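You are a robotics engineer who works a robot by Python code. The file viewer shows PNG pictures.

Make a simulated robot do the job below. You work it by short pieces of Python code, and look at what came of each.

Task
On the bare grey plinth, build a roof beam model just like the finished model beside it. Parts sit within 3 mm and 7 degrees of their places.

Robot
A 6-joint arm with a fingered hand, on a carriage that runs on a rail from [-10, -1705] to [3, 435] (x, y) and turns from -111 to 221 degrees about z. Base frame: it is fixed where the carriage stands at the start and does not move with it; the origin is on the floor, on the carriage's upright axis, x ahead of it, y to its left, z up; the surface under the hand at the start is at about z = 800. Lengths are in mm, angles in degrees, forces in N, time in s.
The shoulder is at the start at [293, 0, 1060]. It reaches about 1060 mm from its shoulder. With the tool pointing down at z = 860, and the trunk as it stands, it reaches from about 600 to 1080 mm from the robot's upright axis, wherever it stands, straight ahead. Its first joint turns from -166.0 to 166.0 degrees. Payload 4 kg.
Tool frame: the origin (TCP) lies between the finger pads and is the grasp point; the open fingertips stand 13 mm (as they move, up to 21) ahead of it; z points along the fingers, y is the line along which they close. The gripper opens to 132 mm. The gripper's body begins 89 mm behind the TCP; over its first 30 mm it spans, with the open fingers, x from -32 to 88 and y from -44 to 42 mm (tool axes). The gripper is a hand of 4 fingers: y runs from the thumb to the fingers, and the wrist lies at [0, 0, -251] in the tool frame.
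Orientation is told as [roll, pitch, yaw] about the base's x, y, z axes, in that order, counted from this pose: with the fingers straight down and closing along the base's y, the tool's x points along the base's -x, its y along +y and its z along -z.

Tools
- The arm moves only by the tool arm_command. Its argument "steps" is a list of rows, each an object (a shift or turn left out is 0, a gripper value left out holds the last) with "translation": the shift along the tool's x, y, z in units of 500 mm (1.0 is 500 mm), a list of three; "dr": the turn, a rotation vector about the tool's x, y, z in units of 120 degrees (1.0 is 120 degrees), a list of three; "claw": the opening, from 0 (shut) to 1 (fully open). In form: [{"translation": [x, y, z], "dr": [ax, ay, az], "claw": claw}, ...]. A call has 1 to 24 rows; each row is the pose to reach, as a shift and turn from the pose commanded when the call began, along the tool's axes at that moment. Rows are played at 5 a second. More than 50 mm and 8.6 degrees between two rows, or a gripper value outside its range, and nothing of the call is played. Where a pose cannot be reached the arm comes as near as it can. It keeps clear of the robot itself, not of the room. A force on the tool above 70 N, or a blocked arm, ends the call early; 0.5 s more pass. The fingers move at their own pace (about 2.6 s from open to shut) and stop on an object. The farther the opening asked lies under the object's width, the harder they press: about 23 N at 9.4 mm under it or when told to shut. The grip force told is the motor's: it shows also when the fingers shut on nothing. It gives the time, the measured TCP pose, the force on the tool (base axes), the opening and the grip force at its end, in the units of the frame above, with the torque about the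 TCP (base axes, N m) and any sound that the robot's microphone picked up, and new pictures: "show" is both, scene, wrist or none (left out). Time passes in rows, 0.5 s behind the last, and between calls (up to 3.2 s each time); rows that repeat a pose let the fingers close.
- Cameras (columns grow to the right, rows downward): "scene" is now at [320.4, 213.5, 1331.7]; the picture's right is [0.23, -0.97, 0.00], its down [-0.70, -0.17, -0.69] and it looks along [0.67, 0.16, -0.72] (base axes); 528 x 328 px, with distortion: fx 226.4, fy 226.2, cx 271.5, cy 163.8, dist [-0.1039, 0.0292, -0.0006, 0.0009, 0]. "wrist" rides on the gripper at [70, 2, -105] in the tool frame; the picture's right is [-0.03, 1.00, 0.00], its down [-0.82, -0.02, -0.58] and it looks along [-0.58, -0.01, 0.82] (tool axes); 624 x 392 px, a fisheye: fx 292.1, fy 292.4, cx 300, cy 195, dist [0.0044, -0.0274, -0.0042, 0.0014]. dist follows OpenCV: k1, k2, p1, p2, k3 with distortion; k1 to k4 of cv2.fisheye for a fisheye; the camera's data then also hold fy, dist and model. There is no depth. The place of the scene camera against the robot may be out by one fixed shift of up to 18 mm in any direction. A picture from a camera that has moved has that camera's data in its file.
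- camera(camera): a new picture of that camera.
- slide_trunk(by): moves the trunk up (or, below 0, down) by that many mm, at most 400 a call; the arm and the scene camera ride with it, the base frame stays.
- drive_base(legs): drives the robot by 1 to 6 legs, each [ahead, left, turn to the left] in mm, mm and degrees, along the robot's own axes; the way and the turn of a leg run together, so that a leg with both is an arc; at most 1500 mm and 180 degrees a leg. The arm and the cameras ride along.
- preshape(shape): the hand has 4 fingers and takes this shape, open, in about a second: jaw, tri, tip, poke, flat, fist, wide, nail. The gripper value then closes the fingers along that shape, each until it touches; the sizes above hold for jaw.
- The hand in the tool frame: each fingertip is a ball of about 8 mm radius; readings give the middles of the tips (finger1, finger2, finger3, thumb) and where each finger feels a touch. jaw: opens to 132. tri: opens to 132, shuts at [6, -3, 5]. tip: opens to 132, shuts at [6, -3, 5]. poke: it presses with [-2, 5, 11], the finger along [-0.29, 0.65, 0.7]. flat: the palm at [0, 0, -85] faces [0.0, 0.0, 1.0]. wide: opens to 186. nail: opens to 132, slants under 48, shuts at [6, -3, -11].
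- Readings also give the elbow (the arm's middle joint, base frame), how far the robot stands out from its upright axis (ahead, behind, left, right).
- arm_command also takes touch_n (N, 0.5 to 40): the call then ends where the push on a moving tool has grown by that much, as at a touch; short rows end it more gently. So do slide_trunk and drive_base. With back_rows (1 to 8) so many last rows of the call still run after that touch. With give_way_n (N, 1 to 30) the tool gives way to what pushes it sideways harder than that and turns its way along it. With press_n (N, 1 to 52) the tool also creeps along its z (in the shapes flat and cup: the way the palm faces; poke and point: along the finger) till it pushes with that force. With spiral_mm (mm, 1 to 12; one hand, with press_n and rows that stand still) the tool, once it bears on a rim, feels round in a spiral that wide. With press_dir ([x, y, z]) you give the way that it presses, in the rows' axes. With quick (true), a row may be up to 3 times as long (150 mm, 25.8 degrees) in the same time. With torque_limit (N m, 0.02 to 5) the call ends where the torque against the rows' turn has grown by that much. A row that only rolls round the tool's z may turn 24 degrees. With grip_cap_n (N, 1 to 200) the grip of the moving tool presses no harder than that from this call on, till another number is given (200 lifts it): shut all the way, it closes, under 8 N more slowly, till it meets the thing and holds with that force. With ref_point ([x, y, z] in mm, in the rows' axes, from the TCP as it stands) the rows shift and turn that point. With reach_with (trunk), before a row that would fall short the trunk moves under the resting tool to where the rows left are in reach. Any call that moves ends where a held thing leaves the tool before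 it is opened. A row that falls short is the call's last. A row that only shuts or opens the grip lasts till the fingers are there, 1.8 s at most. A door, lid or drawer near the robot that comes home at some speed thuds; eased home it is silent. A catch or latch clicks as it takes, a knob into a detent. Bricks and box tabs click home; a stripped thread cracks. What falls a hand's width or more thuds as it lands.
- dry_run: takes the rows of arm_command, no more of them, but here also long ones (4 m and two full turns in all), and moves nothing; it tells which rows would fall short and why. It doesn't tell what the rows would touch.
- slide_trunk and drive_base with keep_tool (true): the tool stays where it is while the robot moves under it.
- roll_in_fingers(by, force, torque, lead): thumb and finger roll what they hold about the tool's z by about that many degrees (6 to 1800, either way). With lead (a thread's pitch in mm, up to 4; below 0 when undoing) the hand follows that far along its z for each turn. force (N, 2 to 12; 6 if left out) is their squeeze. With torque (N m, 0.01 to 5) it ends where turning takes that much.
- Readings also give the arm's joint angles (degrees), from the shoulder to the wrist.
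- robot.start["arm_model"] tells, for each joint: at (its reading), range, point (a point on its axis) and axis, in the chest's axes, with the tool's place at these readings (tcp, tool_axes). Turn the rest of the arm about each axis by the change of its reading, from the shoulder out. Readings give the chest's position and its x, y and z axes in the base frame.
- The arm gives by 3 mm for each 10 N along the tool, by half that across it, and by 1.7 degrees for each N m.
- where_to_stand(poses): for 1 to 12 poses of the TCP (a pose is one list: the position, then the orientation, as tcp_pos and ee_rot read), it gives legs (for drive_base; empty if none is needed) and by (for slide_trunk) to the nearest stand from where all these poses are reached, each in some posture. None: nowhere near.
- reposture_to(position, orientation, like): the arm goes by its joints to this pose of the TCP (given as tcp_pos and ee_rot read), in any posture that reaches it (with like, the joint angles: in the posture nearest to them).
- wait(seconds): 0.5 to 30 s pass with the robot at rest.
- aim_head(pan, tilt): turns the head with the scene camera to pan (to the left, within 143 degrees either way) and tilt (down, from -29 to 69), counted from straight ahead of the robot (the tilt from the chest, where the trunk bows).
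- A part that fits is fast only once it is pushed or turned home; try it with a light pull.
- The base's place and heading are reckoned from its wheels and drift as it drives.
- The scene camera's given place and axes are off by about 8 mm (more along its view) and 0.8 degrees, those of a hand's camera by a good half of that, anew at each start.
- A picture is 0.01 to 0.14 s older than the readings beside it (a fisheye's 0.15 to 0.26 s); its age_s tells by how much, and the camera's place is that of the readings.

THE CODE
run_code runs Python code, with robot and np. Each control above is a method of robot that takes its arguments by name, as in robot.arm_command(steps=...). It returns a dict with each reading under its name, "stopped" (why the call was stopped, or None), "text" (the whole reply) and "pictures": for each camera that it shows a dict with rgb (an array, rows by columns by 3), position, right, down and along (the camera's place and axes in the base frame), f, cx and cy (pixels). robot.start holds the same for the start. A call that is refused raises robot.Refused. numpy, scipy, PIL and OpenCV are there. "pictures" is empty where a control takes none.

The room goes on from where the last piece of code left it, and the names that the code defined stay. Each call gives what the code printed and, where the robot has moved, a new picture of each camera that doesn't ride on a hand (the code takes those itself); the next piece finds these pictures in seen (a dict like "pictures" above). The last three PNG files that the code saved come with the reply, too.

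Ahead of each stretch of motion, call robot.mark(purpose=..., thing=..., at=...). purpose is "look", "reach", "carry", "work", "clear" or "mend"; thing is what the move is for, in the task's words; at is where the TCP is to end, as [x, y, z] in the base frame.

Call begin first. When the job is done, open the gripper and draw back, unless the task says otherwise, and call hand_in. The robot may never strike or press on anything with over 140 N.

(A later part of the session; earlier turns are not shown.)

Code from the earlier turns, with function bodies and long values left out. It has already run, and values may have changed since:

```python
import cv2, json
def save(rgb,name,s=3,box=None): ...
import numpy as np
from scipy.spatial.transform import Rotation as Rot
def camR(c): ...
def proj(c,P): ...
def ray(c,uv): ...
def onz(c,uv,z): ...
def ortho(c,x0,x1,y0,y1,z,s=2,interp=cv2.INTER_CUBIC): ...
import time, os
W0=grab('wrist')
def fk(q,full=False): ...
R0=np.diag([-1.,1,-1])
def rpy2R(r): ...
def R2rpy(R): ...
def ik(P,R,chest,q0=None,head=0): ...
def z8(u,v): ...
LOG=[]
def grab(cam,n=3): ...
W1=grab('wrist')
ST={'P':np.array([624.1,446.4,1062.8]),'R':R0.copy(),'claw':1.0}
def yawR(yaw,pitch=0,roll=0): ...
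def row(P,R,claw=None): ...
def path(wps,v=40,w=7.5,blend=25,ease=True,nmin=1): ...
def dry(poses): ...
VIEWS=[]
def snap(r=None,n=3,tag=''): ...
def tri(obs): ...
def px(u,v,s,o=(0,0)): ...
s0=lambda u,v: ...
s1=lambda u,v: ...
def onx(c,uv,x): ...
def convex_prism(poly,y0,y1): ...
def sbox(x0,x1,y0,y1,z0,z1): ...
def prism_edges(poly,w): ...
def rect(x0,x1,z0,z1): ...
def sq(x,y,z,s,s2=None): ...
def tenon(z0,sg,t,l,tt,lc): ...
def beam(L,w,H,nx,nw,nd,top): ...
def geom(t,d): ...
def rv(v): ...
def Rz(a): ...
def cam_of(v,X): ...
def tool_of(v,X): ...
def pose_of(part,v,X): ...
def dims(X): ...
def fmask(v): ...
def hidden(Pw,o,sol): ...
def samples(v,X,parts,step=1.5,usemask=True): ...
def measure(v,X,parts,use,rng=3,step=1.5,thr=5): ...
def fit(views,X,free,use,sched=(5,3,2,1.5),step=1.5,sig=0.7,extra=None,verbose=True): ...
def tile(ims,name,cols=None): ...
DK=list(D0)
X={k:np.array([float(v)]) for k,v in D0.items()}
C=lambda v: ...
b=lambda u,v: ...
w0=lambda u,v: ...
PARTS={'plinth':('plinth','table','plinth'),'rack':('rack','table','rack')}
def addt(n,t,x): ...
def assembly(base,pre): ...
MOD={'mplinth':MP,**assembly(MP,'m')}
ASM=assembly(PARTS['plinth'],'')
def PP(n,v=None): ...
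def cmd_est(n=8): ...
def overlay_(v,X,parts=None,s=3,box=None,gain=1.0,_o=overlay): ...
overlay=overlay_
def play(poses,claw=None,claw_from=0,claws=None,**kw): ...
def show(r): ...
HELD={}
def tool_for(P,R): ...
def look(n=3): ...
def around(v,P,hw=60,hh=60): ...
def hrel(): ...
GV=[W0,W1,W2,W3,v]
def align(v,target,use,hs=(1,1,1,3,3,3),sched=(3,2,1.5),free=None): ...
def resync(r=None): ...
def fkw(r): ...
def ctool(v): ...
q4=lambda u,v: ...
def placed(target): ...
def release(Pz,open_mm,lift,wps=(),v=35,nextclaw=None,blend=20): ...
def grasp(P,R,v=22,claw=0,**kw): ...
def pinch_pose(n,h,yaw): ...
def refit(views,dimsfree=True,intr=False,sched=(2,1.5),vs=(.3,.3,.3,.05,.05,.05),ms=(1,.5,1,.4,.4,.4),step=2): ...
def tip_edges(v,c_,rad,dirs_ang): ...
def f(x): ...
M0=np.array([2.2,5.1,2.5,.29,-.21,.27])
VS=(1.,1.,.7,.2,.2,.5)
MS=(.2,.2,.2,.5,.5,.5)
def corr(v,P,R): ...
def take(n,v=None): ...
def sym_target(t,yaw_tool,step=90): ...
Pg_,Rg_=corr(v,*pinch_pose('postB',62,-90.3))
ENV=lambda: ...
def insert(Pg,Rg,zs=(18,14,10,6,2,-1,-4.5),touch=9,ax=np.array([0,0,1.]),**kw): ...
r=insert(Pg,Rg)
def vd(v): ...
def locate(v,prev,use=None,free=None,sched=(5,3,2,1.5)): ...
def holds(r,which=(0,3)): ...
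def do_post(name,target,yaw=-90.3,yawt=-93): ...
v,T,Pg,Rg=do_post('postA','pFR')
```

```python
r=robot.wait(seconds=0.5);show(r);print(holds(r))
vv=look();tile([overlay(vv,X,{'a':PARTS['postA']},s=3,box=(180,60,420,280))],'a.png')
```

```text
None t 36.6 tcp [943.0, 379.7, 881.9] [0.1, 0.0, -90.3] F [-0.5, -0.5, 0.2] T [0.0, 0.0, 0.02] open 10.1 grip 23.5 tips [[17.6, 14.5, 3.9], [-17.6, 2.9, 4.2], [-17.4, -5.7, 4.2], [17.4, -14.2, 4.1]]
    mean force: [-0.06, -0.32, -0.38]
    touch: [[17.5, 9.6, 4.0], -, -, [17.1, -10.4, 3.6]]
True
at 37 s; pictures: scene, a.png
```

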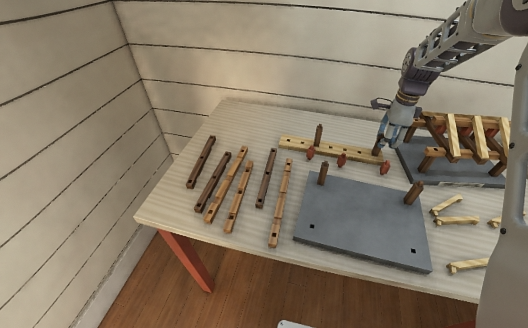

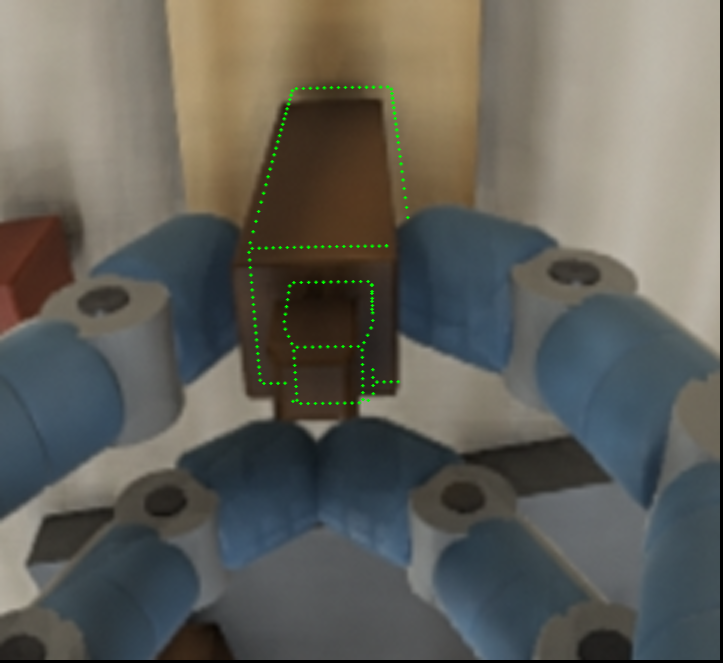

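```python
def grasp(P,R,v=22,claw=0,nh=4,**kw):
    ps=path([(P,R)],v=v);r=play(ps+[ps[-1]]*nh,claw=claw,claw_from=len(ps),**kw);show(r)
    if not holds(r): r=robot.wait(seconds=0.5);show(r)
    return r
def carry_post(name,target,v,yawt=-93):
    take(name,v);X[HELD['k']][2]-=1.5
    T=sym_target(target,yawt);Pg,Rg=tool_for(*T);Pg=Pg-[2.7,1.3,0]
    robot.mark(purpose='carry',thing='post',at=Pg.tolist())
    dv=(ST['P']-Pg)*[1,1,0];dv*=25/np.linalg.norm(dv)
    r=play(path([(ST['P']+[0,0,75],ST['R']),(Pg+dv+[0,0,75],Rg),(Pg+[0,0,21],Rg)],v=38,blend=25));show(r)
    v=look();vd(v)[:]=[2.7,1.3,0,0,0,0];align(v,T,ENV(),sched=(5,3,2));GV.append(v)
    Pg,Rg=align(v,T,{'plinth'},sched=(2,1.5));return v,T,Pg,Rg
v,T,Pg,Rg=carry_post('postA','pFR',GV[-1])
tile([overlay(v,X,s=2,gain=1.2)],'a.png')
```

```text
None t 39.7 tcp [605.5, 308.6, 903.4] [-0.2, 0.5, -93.1] F [-0.1, 0.2, -1.5] T [-0.06, 0.03, 0.01] open 10.1 grip 23.1 tips [[17.6, 14.5, 3.9], [-17.6, 2.9, 4.2], [-17.4, -5.7, 4.2], [17.4, -14.2, 4.1]]
    touch: [[17.3, 10.6, 4.0], -, -, [18.4, -8.6, 4.3]]
fit n=1813 med|r|=0.27 inl=0.80
held [-1.6   0.62 -1.27 -0.03 -0.59 -0.61] sd [0.15 0.11 0.36 0.09 0.13 0.37] view [ 3.3   1.25  1.49  0.2   0.03 -0.43] | part-target [ 1.24 -1.46 22.31] [-0.38  0.03  0.18]
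fit n=399 med|r|=0.20 inl=0.84
held [-1.64  0.63 -1.33 -0.03 -0.62 -0.66] sd [0.15 0.12 0.37 0.09 0.14 0.38] view [ 2.04  1.32  1.69  0.03 -0.16 -0.2 ] | part-target [ 0.13 -1.62 22.52] [-0.59 -0.16  0.46]
at 40 s; pictures: scene, a.png
```

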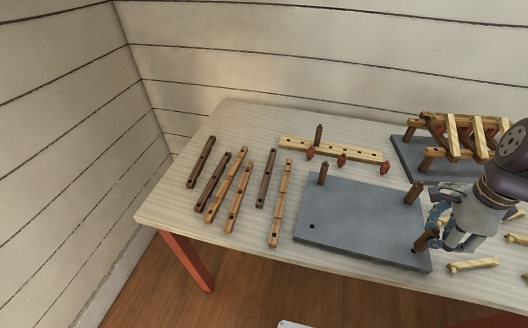

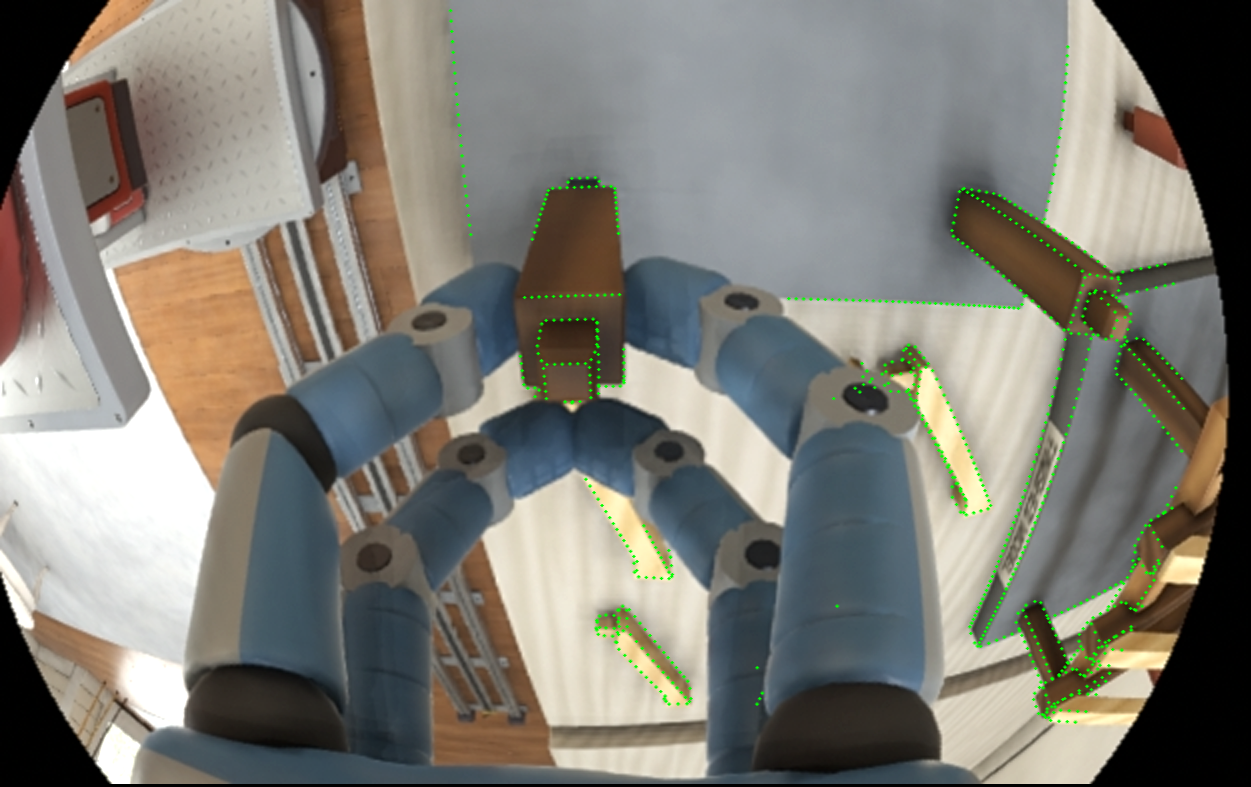

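```python
t=time.time();SD=refit(GV,intr=True,vs=(1.5,1.5,1,.2,.2,.5),ms=MS,sched=(2,1.5));print(time.time()-t)
print(' '.join('%s=%.1f'%(k,X[k][0]) for k in DK+['zt']))
for k in ['mount','intr','plinth','rack','pBL','pBR']+['v'+w_['tag'] for w_ in GV]:print(k,X[k])
Pg,Rg=align(v,T,ENV(),sched=(2,1.5));Pg2,Rg2=align(v,T,{'plinth','pBR'},sched=(2,1.5))
tile([overlay(v,X,s=9,box=(215,60,335,140),gain=1.)],'a.png')
```

```text
fit n=16816 med|r|=0.16 inl=0.91
21.97355365753174
pW=230.2 pL=330.5 pH=21.1 pa=75.1 pb=125.3 hs=10.3 rW=60.0 rH=17.1 rL=361.2 rp=50.2 rhs=11.7 ps=19.2 ph=75.9 ks=19.3 kh=34.9 postl0=12.0 postl1=13.1 kingl0=11.5 kingl1=13.0 t=9.9 tt=7.5 lc=2.7 plL=299.9 plw=19.8 plH=19.5 sp=85.2 plnw=21.3 plnd=6.2 tL=236.2 tw=19.9 tH=19.0 tnw=21.6 tnd=4.6 th=104.6 gL=249.7 gw=20.3 gH=19.2 gnw=21.7 gnd=6.3 fa=9.4 fb=9.7 fc=91.2 fh=48.7 fd=102.7 ft=70.0 ff=4.9 fw=18.8 fl=13.0 zt=796.6
mount [ 2.33  5.17  2.5   0.12 -0.21  0.17]
intr [-0.17  0.5   0.15 -0.  ]
plinth [689.1  449.1   -3.19]
rack [944.98 548.    -0.54]
pBL [ 0.13 -0.04 -0.03 -0.04  0.63 -0.03]
pBR [-0.06 -0.29 -0.34  0.06 -0.24 -0.42]
vw0 [-2.77 -0.66 -0.68  0.07 -0.15 -0.18]
vw1 [-1.33 -0.19 -0.01  0.14 -0.07 -0.09]
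vw2 [-0.96 -0.38 -0.16  0.02  0.12 -0.14]
vw3 [-0.61 -1.06 -0.32  0.12 -0.05 -0.36]
vw11 [-0.99 -0.47  1.42 -0.1  -0.05 -0.18]
vw15 [ 1.14  1.23  0.02 -0.27  0.16  0.96]
vw16 [ 2.    0.67 -0.62  0.11  0.15 -0.01]
vw18 [ 1.31 -0.3  -0.86  0.01  0.09 -0.16]
vw20 [ 1.79  0.8   1.2   0.17 -0.04 -0.35]
fit n=1768 med|r|=0.19 inl=0.84
held [-1.28  0.58 -1.51 -0.01 -0.58 -0.56] sd [0.16 0.12 0.37 0.09 0.14 0.38] view [ 1.75  0.77  1.23  0.18 -0.04 -0.34] | part-target [-0.28 -1.64 22.28] [-0.4  -0.03  0.22]
fit n=659 med|r|=0.17 inl=0.84
held [-1.23  0.6  -1.65 -0.02 -0.59 -0.57] sd [0.15 0.12 0.37 0.09 0.14 0.38] view [ 1.2   0.72  1.53  0.14 -0.11 -0.21] | part-target [-0.79 -1.69 22.72] [-0.45 -0.1   0.37]
at 40 s; pictures: a.png
```

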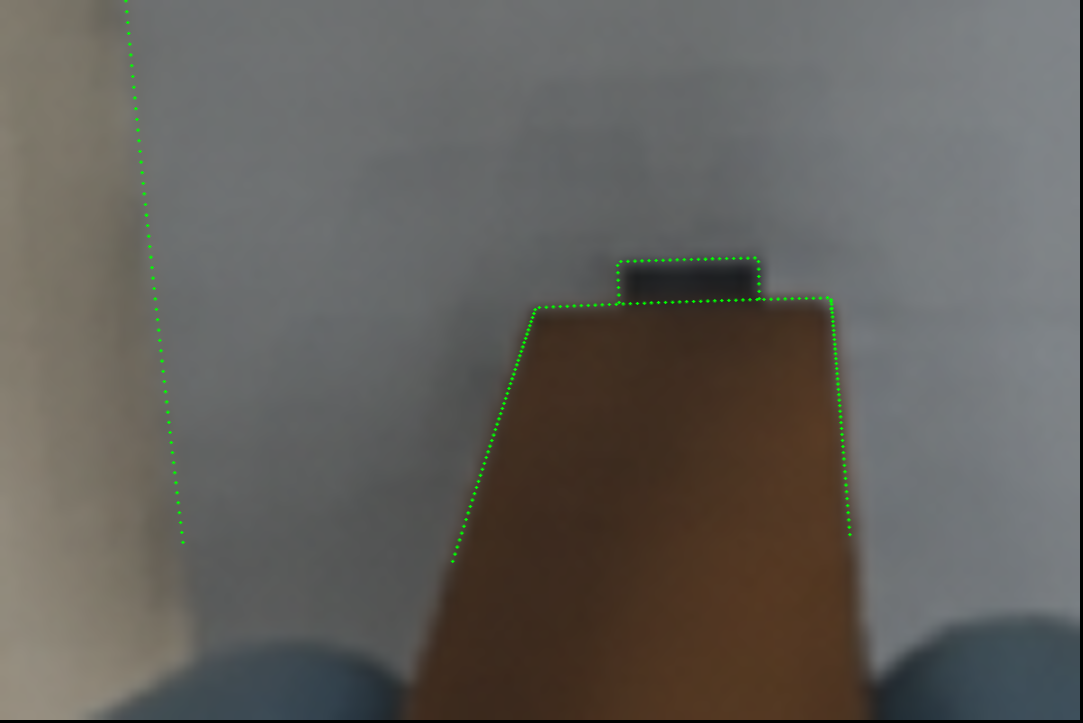

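```python
def seated(T,prev,use=None,tol=1.5,hs=(1,1,2,3,3,3),sched=(3,2,1.5)):
    v=look();vd(v)[:]=prev;align(v,T,use or ENV(),hs=hs,sched=sched);Ph,Rh=pose_of(HELD['part'],v,X);return v,abs(Ph[2]-T[0][2])<tol and np.linalg.norm(Ph[:2]-T[0][:2])<2
T=sym_target('pFR',-93)
r=insert((Pg+Pg2)/2,Rg)
v2,ok=seated(T,vd(v));assert ok
placed('pFR')
name='postC';Pg_,Rg_=pinch_pose(name,62,-90.5);prev=np.array([1.2,.6,0,0,0,0.3])
robot.mark(purpose='reach',thing='post',at=Pg_.tolist())
r=release(ST['P'],36,[0,0,56],[(Pg_-prev[:3]+[0,0,52],Rg_)]);show(r)
v=look();locate(v,prev,free={name:(0,[.4,.4,0,.7,.7,2])});GV.append(v)
r=grasp(*corr(v,*pinch_pose(name,62,-90.5)));assert holds(r)
take(name,v);X[HELD['k']][2]-=1.5
T=sym_target('pFL',-93);Pg,Rg=tool_for(*T);Pg=Pg-[1.5,0,0]
robot.mark(purpose='carry',thing='post',at=Pg.tolist())
r=play(path([(ST['P']+[0,0,125],ST['R']),(Pg+[45,0,122],Rg),(Pg+[0,0,70],Rg),(Pg+[0,0,21],Rg)],v=38,blend=25));show(r)
v=look();vd(v)[:]=[1.5,.8,0,0,0,0];Pg,Rg=align(v,T,ENV(),sched=(5,3,2,1.5));GV.append(v)
Pg2,Rg2=align(v,T,{'plinth','pBL','pBR','pFR','plateA'},sched=(2,1.5))
tile([overlay(v,X,s=2,gain=1.2),overlay(v,X,s=8,box=(255,70,335,140))],'a.png')
```

```text
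stopped in row 7: the force on the tool changed by as much as was asked; the commanded pose now lies on the row's line, as far along as the tool got t 41.8 tcp [606.1, 308.5, 882.6] [-0.2, 0.6, -93.1] F [0.7, -0.5, 3.6] T [0.1, 0.0, -0.02] open 10.3 grip 23.0 tips [[17.6, 14.5, 3.9], [-17.6, 2.9, 4.2], [-17.4, -5.7, 4.2], [17.4, -14.2, 4.1]]
    touch: [[18.1, 11.1, 4.1], -, -, [18.3, -8.9, 3.9]]
    stopped in row 7: the force on the tool changed by as much as was asked; the commanded pose now lies on the row's line, as far along as the tool got
  stop: cmd [ 0.38 -0.46  0.79] joints [ 0.31 -0.55  1.71] tcp [ 0.85 -1.29  1.17]
fit n=1601 med|r|=0.17 inl=0.85
held [-0.49  0.77 -1.41 -0.06  0.38 -0.45] sd [0.34 0.13 0.39 0.11 0.28 0.39] view [ 0.71  0.9  -0.12 -0.08 -0.06 -0.05] | part-target [ 0.57  0.59 -0.98] [ 0.7  -0.12  0.24]
None t 46.9 tcp [944.8, 580.0, 931.8] [0.0, 0.0, -90.3] F [0.2, 0.0, 0.6] T [0.04, -0.01, -0.03] open 35.2 grip 0.0 tips [[18.6, 26.4, 4.8], [-17.9, 25.6, 5.6], [-18.0, -26.8, 6.2], [17.8, -25.4, 4.9]]
fit n=2422 med|r|=0.18 inl=0.90
view [ 2.51  0.92 -0.6  -0.04 -0.07 -0.42] ('postC', array([ 0.36,  0.01,  0.  , -0.05, -0.1 , -0.13]))
None t 49.9 tcp [943.5, 579.0, 881.4] [0.0, 0.0, -90.3] F [0.4, -0.3, -0.3] T [0.01, 0.0, 0.01] open 10.8 grip 22.9 tips [[17.4, 15.1, 5.0], [-17.4, 5.0, 4.7], [-17.5, -5.0, 4.2], [18.1, -14.7, 4.1]]
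    mean force: [-0.33, -0.12, 0.52]
    touch: [[17.8, 9.9, 5.3], -, -, [18.1, -10.2, 4.5]]
None t 53.5 tcp [619.4, 560.5, 903.9] [-0.3, -0.2, -93.0] F [-0.3, 0.0, -0.2] T [0.03, 0.0, 0.0] open 10.8 grip 23.2 tips [[17.4, 15.1, 5.0], [-17.8, 4.1, 3.8], [-17.5, -5.0, 4.2], [18.1, -14.7, 4.1]]
    touch: [[18.1, 9.1, 5.3], -, -, [18.0, -10.7, 4.2]]
fit n=2019 med|r|=0.18 inl=0.86
held [ 1.05  0.3  -1.14  0.21  0.56 -0.35] sd [0.17 0.18 0.54 0.13 0.17 0.66] view [ 0.54  1.19  1.98 -0.31  0.22 -0.13] | part-target [-0.82  1.86 22.52] [0.25 0.4  0.22]
fit n=761 med|r|=0.19 inl=0.84
held [ 1.06  0.32 -1.09  0.2   0.59 -0.4 ] sd [0.17 0.18 0.54 0.13 0.17 0.65] view [ 0.13  1.15  2.05 -0.31  0.15 -0.03] | part-target [-1.16  1.83 22.53] [0.28 0.32 0.37]
at 54 s; pictures: scene, a.png
```

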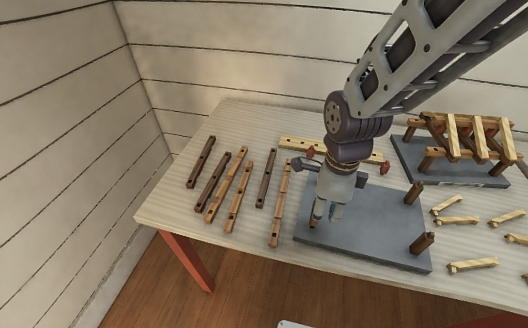

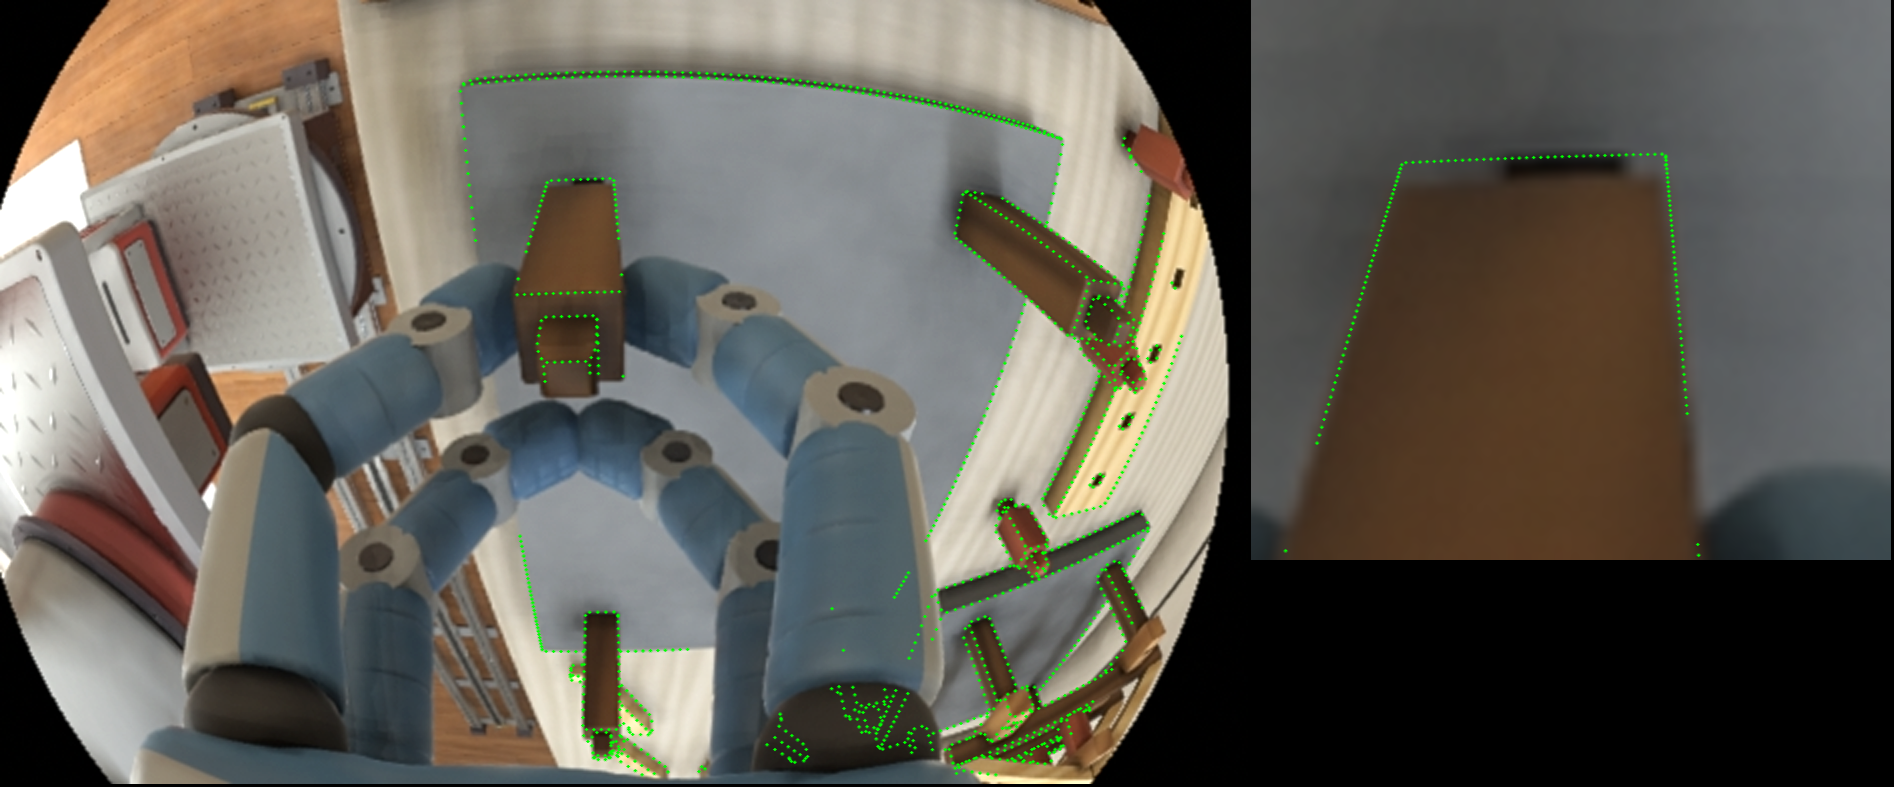

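```python
X[HELD['k']][:]=[-1,.3,-1.5,0.1,-.6,-.4]
Pg,Rg=align(v,T,ENV(),sched=(2,1.5,1.5));Pg2,Rg2=align(v,T,{'plinth','pBL','pBR','pFR','plateA'},sched=(2,1.5))
SD=fit(GV[-5:],X,{k:(0,[.3,.3,2,1,1,1.5]) for k in('pBL','pBR','pFR')},{'pBL','pBR','pFR'},sched=(2,1.5));[print(k,X[k],SD[k]) for k in('pBL','pBR','pFR')]
tile([overlay(v,X,s=8,box=(255,70,335,205),gain=1.4),overlay(v,X,s=8,box=(465,85,575,185),gain=1.4)],'a.png')
```

```text
fit n=2028 med|r|=0.18 inl=0.87
held [-0.22  0.11 -2.11  0.38 -0.76 -0.11] sd [0.18 0.15 0.54 0.11 0.17 0.63] view [ 0.5   1.16  2.   -0.31  0.22 -0.12] | part-target [-1.12  0.58 23.5 ] [-1.05  0.64 -0.  ]
fit n=777 med|r|=0.18 inl=0.85
held [-0.13  0.11 -2.39  0.39 -0.8  -0.07] sd [0.17 0.15 0.54 0.11 0.16 0.61] view [ 0.01  1.08  2.17 -0.3   0.16  0.01] | part-target [-1.57  0.61 23.96] [-1.07  0.58  0.08]
fit n=1036 med|r|=0.15 inl=0.86
pBL [ 0.32  0.11 -0.55  0.15  0.03  0.17] [0.16 0.08 0.09 0.09 0.14 0.37]
pBR [-0.11 -0.27 -0.63  0.09 -0.07  0.12] [0.18 0.1  0.1  0.1  0.16 0.42]
pFR [-0.03 -0.05 -1.09  0.04  0.09  0.12] [0.19 0.26 0.34 0.38 0.17 0.84]
at 54 s; pictures: a.png
```

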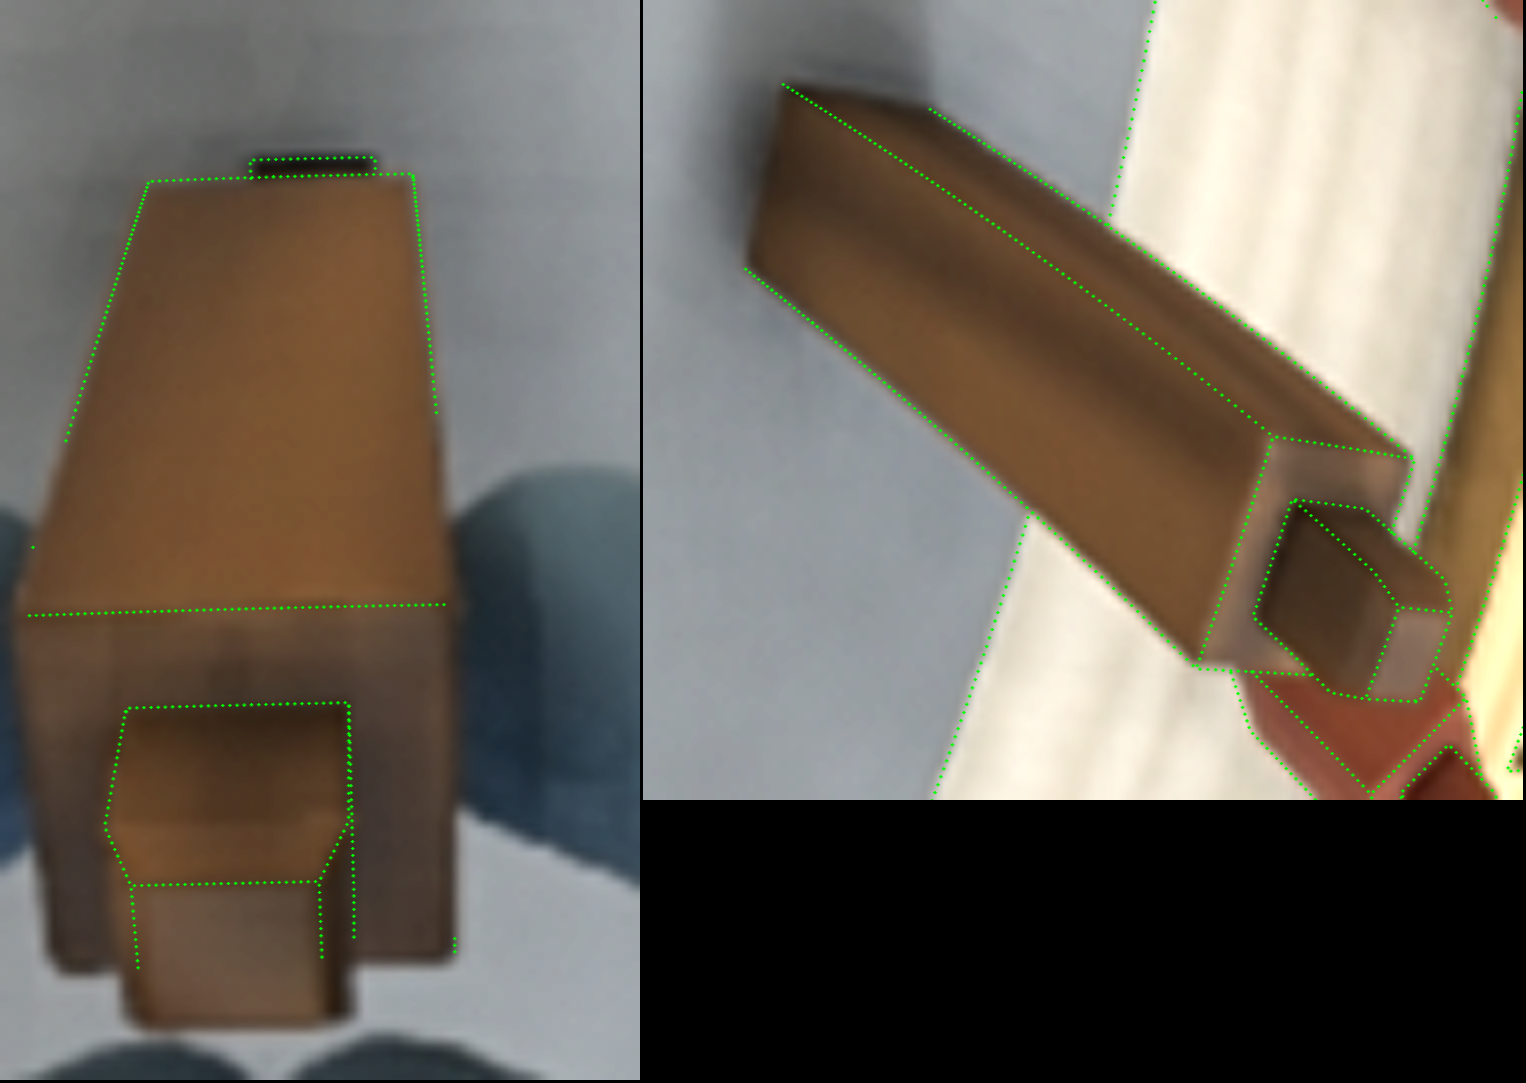

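```python
T=sym_target('pFL',-93)
r=insert((Pg+Pg2)/2,Rg)
v2,ok=seated(T,vd(v)*[1,1,0,1,1,1]);assert ok
placed('pFL')
def beam_pose(n,depth,dx=0,dy=0,flip=False):
    P,R=PP(n);H=X[{'plate':'plH','tie':'tH','ridge':'gH'}[PARTS[n][0]]][0]
    Rt=R@(Rz(180) if flip else np.eye(3))@R0;return P+R@np.array([dx,dy,H-depth+5]),Rt
Pg_,Rg_=beam_pose('plateA',8);prev=np.array([-.8,-.4,0,0,0,-.3])
robot.mark(purpose='reach',thing='wall plate',at=Pg_.tolist())
r=release(ST['P'],36,[0,0,56],[(np.r_[Pg_[:2],938],Rg_),(Pg_-prev[:3]+[0,0,40],Rg_)],v=38);show(r)
v=look();locate(v,prev);GV.append(v)
SD=fit([v],X,{'plateA':(None,3)},{'plateA'},sched=(2,1.5));print(X['plateA'])
tile([overlay(v,X,s=2,gain=1.2)],'a.png')
```

```text
stopped in row 7: the force on the tool changed by as much as was asked; the commanded pose now lies on the row's line, as far along as the tool got t 55.6 tcp [619.0, 558.3, 883.7] [0.5, 1.0, -93.1] F [-0.9, 0.4, 3.0] T [0.05, 0.0, 0.01] open 11.4 grip 23.0 tips [[18.0, 15.8, 4.6], [-17.8, 4.1, 3.8], [-17.5, -5.0, 4.2], [18.1, -14.7, 4.1]]
    touch: [[17.4, 9.8, 4.1], -, -, [17.9, -10.6, 4.0]]
    stopped in row 7: the force on the tool changed by as much as was asked; the commanded pose now lies on the row's line, as far along as the tool got
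  stop: cmd [ 0.21 -0.69  2.46] joints [-1.02 -0.6   2.47] tcp [-0.37 -0.22  3.62]
fit n=1752 med|r|=0.16 inl=0.89
held [-0.45 -0.26 -3.17  0.84 -1.22  0.62] sd [0.2  0.15 0.72 0.11 0.17 0.57] view [ 0.94  1.61 -0.32 -0.19 -0.13 -0.12] | part-target [0.69 0.34 1.02] [-0.31  0.14 -0.73]
None t 61.1 tcp [702.8, 672.8, 851.2] [0.1, -0.1, 2.3] F [0.3, -0.4, -0.1] T [-0.01, -0.01, -0.01] open 36.6 grip 0.0 tips [[17.5, 26.1, 6.0], [-18.2, 26.4, 5.2], [-17.5, -25.0, 4.7], [18.2, -26.2, 4.9]]
fit n=3722 med|r|=0.17 inl=0.88
view [-1.21  0.43  1.09  0.02  0.02  0.02]
fit n=587 med|r|=0.26 inl=0.76
[702.02 672.37   2.21]
at 61 s; pictures: scene, a.png
```

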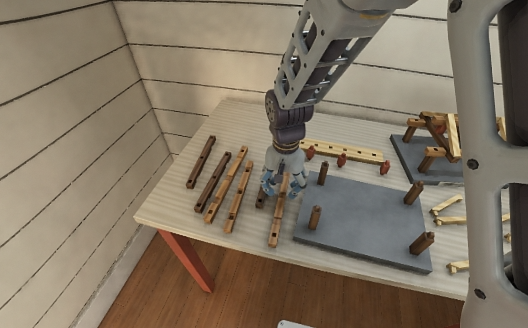

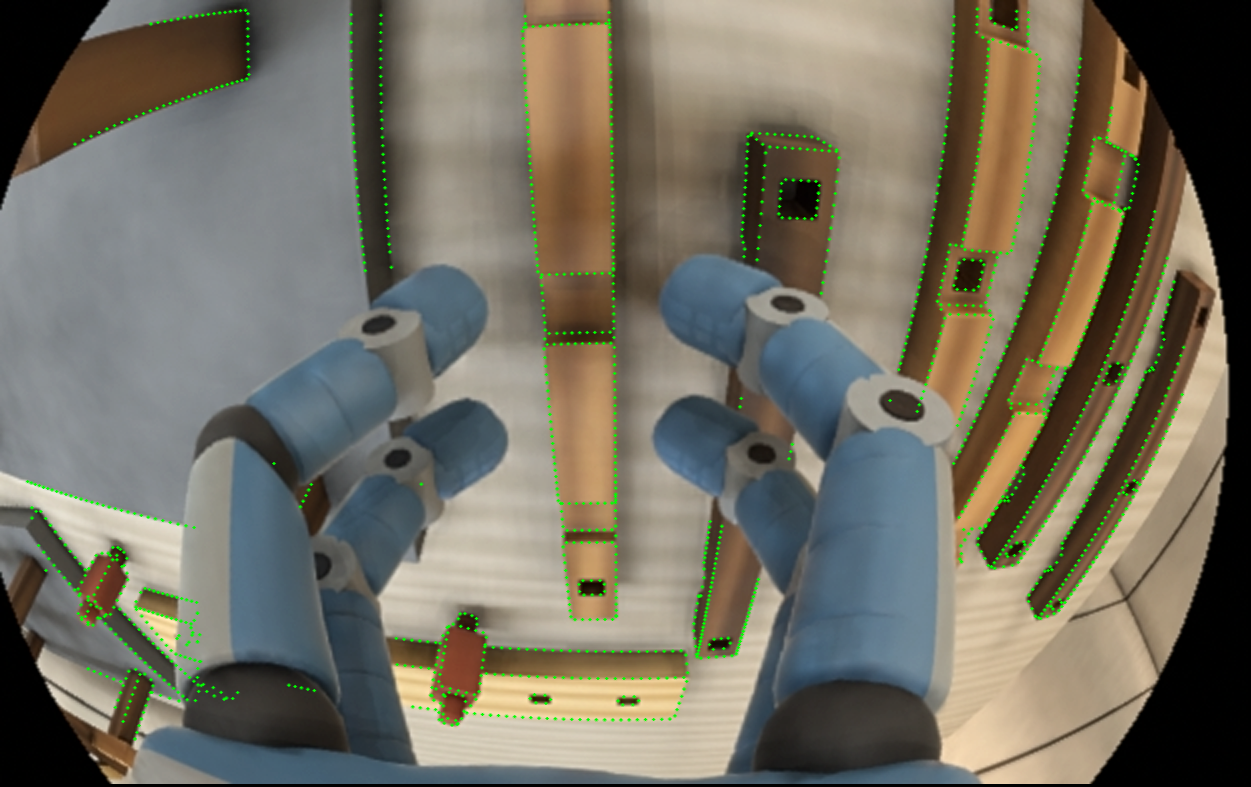

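```python
r=robot.wait(seconds=0.5);show(r)
v1=v;v=look();locate(v,vd(v1));print(vd(v1),v['age_s'],v1['age_s'])
SD=fit([v],X,{'pFL':(0,[.3,.3,2,1,1,1.5])},{'pFL'},sched=(2,1.5));print(X['pFL'],SD['pFL'])
```

```text
None t 61.6 tcp [702.8, 672.7, 851.6] [0.1, -0.1, 2.3] F [0.6, -0.5, 0.2] T [-0.02, -0.04, 0.02] open 36.6 grip 0.1 tips [[17.5, 26.1, 6.0], [-18.2, 26.4, 5.2], [-17.5, -25.0, 4.7], [18.2, -26.2, 4.9]]
    mean force: [-0.31, -0.05, 0.06]
fit n=3745 med|r|=0.18 inl=0.87
view [-1.27  0.23 -1.58  0.08 -0.08 -0.02]
[-1.21  0.43  1.09  0.02  0.02  0.02] 0.163 0.186
fit n=131 med|r|=0.16 inl=0.92
[ 0.23  0.3   1.03 -1.79  0.03 -0.34] [0.15 0.27 0.43 0.7  0.14 0.86]
at 62 s; pictures: scene
```

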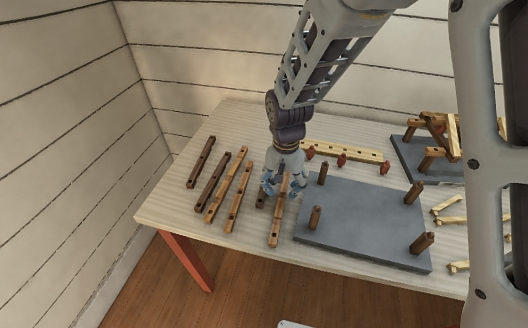

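```python
def refit(views,dimsfree=True,intr=False,sched=(2,1.5),ms=(1,.5,1,.4,.4,.4),step=2,skip=()):
    fr={};names=set()
    for w_ in views:
        fr['v'+w_['tag']]=(0,w_.get('vs',[.3,.3,.3,.06,.06,.1]))
        for n,p_ in w_['parts'].items():
            if n in skip: continue
            if p_[1]=='table':fr[p_[2]]=(None,5);names.add(n)
            elif n.startswith('post'):fr[p_[2]]=(0,[.4,.4,0,.7,.7,2]);names.add(n)
            elif n in MOD:names.add(n)
            elif n in ASM and p_[1]=='on':fr[p_[2]]=(0,[.3,.3,.4,.7,.7,1]);names.add(n)
    if dimsfree: fr.update({k:(None,.7) for k in DK})
    if intr: fr['intr']=(0,[2,2,2,.005])
    fr.update(zt=(None,3),mount=(M0,list(ms)))
    return fit(views,X,fr,names,sched=sched,step=step)
LAG=[3,3,3,.4,.4,1]
for w_ in GV: w_['vs']=LAG
W0['vs']=[3,3,.3,.06,.06,.3];W1['vs']=[.3,.3,.3,.06,.06,.1]
GV=[w_ for w_ in GV if w_ is not v1]+[v]
post_ins=[w_ for w_ in VIEWS if w_['tag'] in('w12','w17','w21','w24')];print([(w_['tag'],w_['P'].round(),'held' in w_['parts']) for w_ in VIEWS[4:]])
del vv['parts']['postA'];vd(vv)[:]=[1.5,.5,-1,0,0,0]
for w_ in post_ins: w_['vs']=[.5,.5,.6,.15,.15,.2]
SD=refit(GV+post_ins+[vv],intr=True,ms=(3,3,.2,.5,.5,.5),sched=(3,2,1.5))
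print(' '.join('%s=%.1f'%(k,X[k][0]) for k in DK+['zt']))
for k in ['mount','intr','plinth','rack','pBL','pBR','pFR','pFL']+['v'+w_['tag'] for w_ in GV+post_ins+[vv]]:print(k,X[k])
print(SD['mount'])
```

```text
[('w11', array([791., 569., 906.]), True), ('w12', array([791., 570., 883.]), True), ('w13', array([791., 569., 879.]), True), ('w14', array([947., 532., 929.]), False), ('w15', array([947., 532., 929.]), False), ('w16', array([756., 300., 904.]), True), ('w17', array([755., 300., 882.]), True), ('w18', array([943., 378., 929.]), False), ('w19', array([942., 379., 881.]), False), ('w20', array([605., 309., 904.]), True), ('w21', array([605., 310., 882.]), True), ('w22', array([944., 579., 933.]), False), ('w23', array([619., 560., 904.]), True), ('w24', array([619., 559., 883.]), True), ('w25', array([703., 673., 853.]), False), ('w26', array([703., 673., 853.]), False)]
fit n=29426 med|r|=0.15 inl=0.91
pW=229.8 pL=329.9 pH=21.1 pa=75.0 pb=125.1 hs=10.4 rW=59.9 rH=17.1 rL=360.4 rp=50.1 rhs=11.7 ps=19.1 ph=75.9 ks=19.2 kh=34.4 postl0=12.0 postl1=13.2 kingl0=12.0 kingl1=13.0 t=9.8 tt=7.4 lc=2.6 plL=299.6 plw=19.8 plH=19.4 sp=85.1 plnw=21.4 plnd=6.1 tL=235.8 tw=19.8 tH=19.1 tnw=21.5 tnd=4.8 th=104.3 gL=249.5 gw=19.9 gH=19.3 gnw=21.1 gnd=6.1 fa=9.5 fb=9.5 fc=91.4 fh=48.7 fd=102.5 ft=69.9 ff=4.9 fw=18.8 fl=13.0 zt=797.7
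mount [ 4.25  5.84  2.5   0.19 -0.21  0.08]
intr [-0.01  0.5   0.17 -0.  ]
plinth [688.6  449.92  -3.12]
rack [943.88 548.92  -0.46]
pBL [ 0.06 -0.09 -0.61  0.11  0.09 -0.32]
pBR [-0.1  -0.27 -0.74  0.07 -0.11 -0.09]
pFR [-0.08 -0.02 -0.22 -0.15  0.2   0.22]
pFL [ 0.34 -0.    0.26 -0.35  0.18 -0.43]
vw0 [-0.9   0.08 -0.03  0.02 -0.07 -0.04]
vw1 [-0.    0.    0.45  0.08 -0.02  0.05]
vw2 [-0.01 -0.33  0.37 -0.05  0.18  0.01]
vw3 [ 0.06 -1.05  0.3   0.05  0.06 -0.22]
vw11 [ 0.01 -0.52  2.1  -0.16  0.01 -0.03]
vw15 [-0.55  0.31  0.74 -0.2   0.23  1.11]
vw16 [0.77 0.06 0.14 0.17 0.2  0.14]
vw18 [-0.21 -0.9  -0.23  0.06  0.15 -0.01]
vw20 [ 0.77 -0.01  1.88  0.23 -0.01 -0.21]
vw22 [ 0.56 -0.07  0.14  0.02 -0.04 -0.28]
vw23 [-0.84 -0.39  2.75 -0.26  0.27  0.05]
vw26 [-0.08  0.03 -0.79  0.01 -0.01  0.13]
vw12 [ 0.19 -0.2   0.73 -0.16  0.2  -0.08]
vw17 [ 0.07  0.12  0.59 -0.03 -0.1  -0.37]
vw21 [-0.27  0.09  0.51 -0.05 -0.03  0.09]
vw24 [-0.36  0.1   0.35 -0.13 -0.1   0.04]
vw19 [ 0.26 -0.09 -0.28  0.1   0.09 -0.11]
[0.28 0.24 0.2  0.04 0.06 0.06]
at 62 s; pictures: none, as the robot has not moved
```

```python
X['mount'][2]-=2.7;X['zt'][0]+=2.7;M0=X['mount'].copy();GV=GV+post_ins+[vv]
def go(wps,settle=2,v=38,blend=25,**kw):
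    ps=path(wps,v=v,blend=blend)
    if len(ps)+settle>24: ps=path(wps,v=45,w=7.9,blend=blend)
    ps=ps+[ps[-1]]*settle;assert len(ps)<=24,len(ps)
    r=play(ps,**kw);show(r);return r
def show(r):
    print(r['stopped'] and r['stopped'][:60],'t',r['clock'],'tcp',r['tcp_pos'],r['ee_rot'],'F',r['wrist_force'],'T',r['ft_torque'],'open',r['opening'],'grip',r['grip_force'])
    known=('clock','tcp_pos','ee_rot','wrist_force','ft_torque','opening','grip_force','shape','fingertips','joint angles','elbow','joints allow','trunk travel','robot x','stands out','chest','head pan','stopped in row')
    for l in r['text'].split('\n'):
        if not l.startswith(known):print('   ',l)
locate(v,vd(v),sched=(2,1.5))
r=grasp(*corr(v,*beam_pose('plateA',9)));assert holds(r,(0,1,2,3));print(r['fingertips'])
take('plateA',v);X[HELD['k']][2]-=1.2
T=sym_target('plB',-93,180);Pg,Rg=tool_for(*T);print(Pg,R2rpy(Rg))
robot.mark(purpose='carry',thing='wall plate',at=Pg.tolist())
P0=ST['P'].copy();zc=Pg[2]+45
r=go([(np.r_[P0[:2]+[0,5],zc],ST['R']),(np.r_[Pg[:2],zc],Rg),(Pg+[0,0,18],Rg)],blend=20)
v=look();Pg,Rg=align(v,T,ENV(),hs=(1,1,1.5,2,2,2),sched=(4,3,2,1.5));GV.append(v)
tile([overlay(v,X,s=2.5,gain=1.2)],'a.png')
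```

```text
fit n=3742 med|r|=0.15 inl=0.90
view [-0.08  0.03 -0.8   0.02 -0.02  0.13]
None t 64.9 tcp [701.0, 673.5, 815.4] [0.1, -0.1, 2.3] F [-0.3, 0.3, 0.1] T [0.0, 0.03, -0.03] open 17.2 grip 23.2
    mean force: [-0.01, 0.06, 0.05]
    touch: [[18.3, 9.4, 4.8], [-18.7, 10.1, 4.4], [-18.5, -10.4, 4.7], [18.2, -11.1, 4.2]]
[[18.2, 14.0, 4.8], [-18.0, 14.9, 4.1], [-18.3, -14.5, 5.1], [18.5, -14.6, 3.9]]
[763.48 445.83 911.52] [  0.     0.   -93.12]
None t 69.2 tcp [764.1, 446.0, 928.9] [-0.2, -0.4, -93.0] F [-0.2, -0.2, -0.8] T [-0.01, -0.01, -0.01] open 16.9 grip 23.1
    mean force: [0.09, -0.38, -1.03]
    touch: [[18.1, 8.4, 4.8], [-18.7, 9.4, 4.3], [-18.7, -9.8, 5.0], [18.1, -11.0, 3.4]]
fit n=2976 med|r|=0.15 inl=0.91
held [-0.17  0.41  0.12 -0.35 -0.39 -1.36] sd [0.04 0.04 0.08 0.16 0.05 0.02] view [ 0.9   0.07 -0.28 -0.18  0.09  0.11] | part-target [ 1.27 -0.17 16.4 ] [-0.58 -0.23  1.47]
at 69 s; pictures: scene, a.png
```

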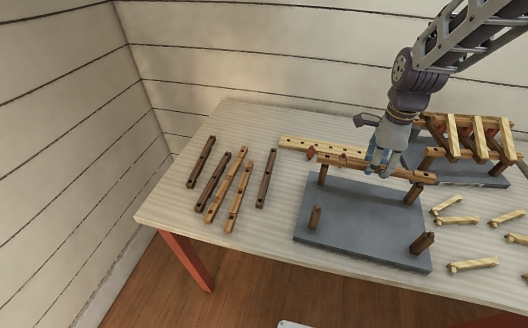

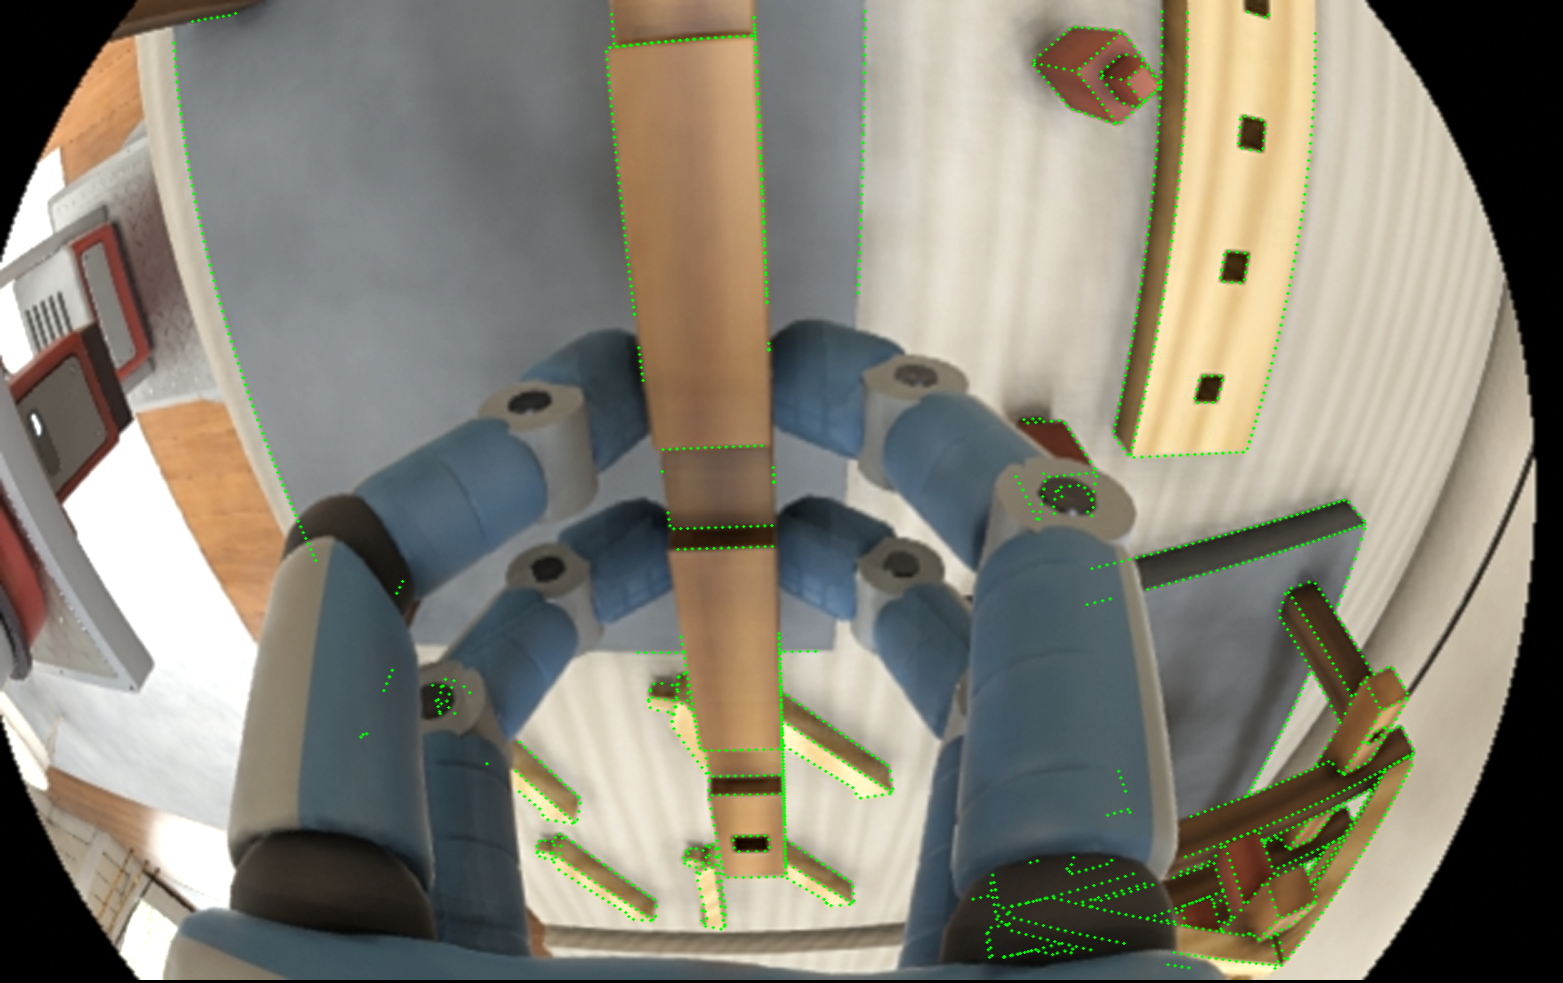

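```python
r=play([(Pg+[0,0,16],Rg),(Pg+[0,0,15],Rg),(Pg+[0,0,15],Rg)]);show(r)
v1=v;v=look();vd(v)[:]=vd(v1);Pg,Rg=align(v,T,ENV(),hs=(.5,.5,.5,1,1,1),sched=(2,1.5))
def part_err(v,T):
    Ph,Rh=pose_of(HELD['part'],v,X);return Ph-T[0],np.degrees(Rot.from_matrix(Rh@T[1].T).as_rotvec())
e,a=part_err(v,T);assert np.abs(e[:2]).max()<1 and abs(a[2])<.4
r=insert(Pg,Rg,zs=(12,9,6,3,0,-3,-6),touch=12)
v2,ok=seated(T,vd(v));print(ok)
sc=grab('scene',2);sc['tag']='s';sc['parts']={'a':ASM['plB']}
tile([cv2.resize(sc['rgb'][135:225,295:455],None,fx=8,fy=8,interpolation=cv2.INTER_CUBIC)],'a.png')
```

```text
None t 70.0 tcp [763.8, 445.6, 928.2] [-0.4, 0.6, -94.5] F [0.0, 0.2, -0.5] T [-0.02, -0.02, -0.03] open 16.9 grip 23.4
    touch: [[18.5, 9.6, 5.6], [-18.5, 9.9, 4.2], [-18.3, -9.1, 5.2], [18.5, -11.0, 3.9]]
fit n=3039 med|r|=0.15 inl=0.91
held [-0.18  0.42  0.11 -0.39 -0.39 -1.36] sd [0.04 0.04 0.08 0.17 0.06 0.02] view [0.52 0.12 0.65 0.07 0.02 0.03] | part-target [-0.34  0.12 15.94] [ 0.25 -0.12 -0.08]
stopped in row 7: the force on the tool changed by as much a t 72.2 tcp [763.9, 445.6, 911.8] [-0.2, 0.2, -94.5] F [0.0, 0.0, 1.5] T [0.02, -0.03, 0.02] open 17.3 grip 23.2
    touch: [[18.0, 9.0, 4.9], [-18.3, 9.8, 4.0], [-17.9, -10.0, 5.1], [18.7, -10.9, 3.9]]
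  stop: cmd [ 0.19 -0.49 -0.87] joints [ 0.7  -0.74 -0.42] tcp [ 1.25 -0.21 -0.39]
fit n=3027 med|r|=0.17 inl=0.92
held [-0.15  0.32 -0.15 -0.43 -0.23 -1.39] sd [0.04 0.04 0.08 0.17 0.06 0.02] view [ 0.42  0.06  0.77 -0.17 -0.18 -0.01] | part-target [-0.15 -0.08 -0.48] [-0.09 -0.26 -0.02]
True
at 72 s; pictures: scene, a.png
```

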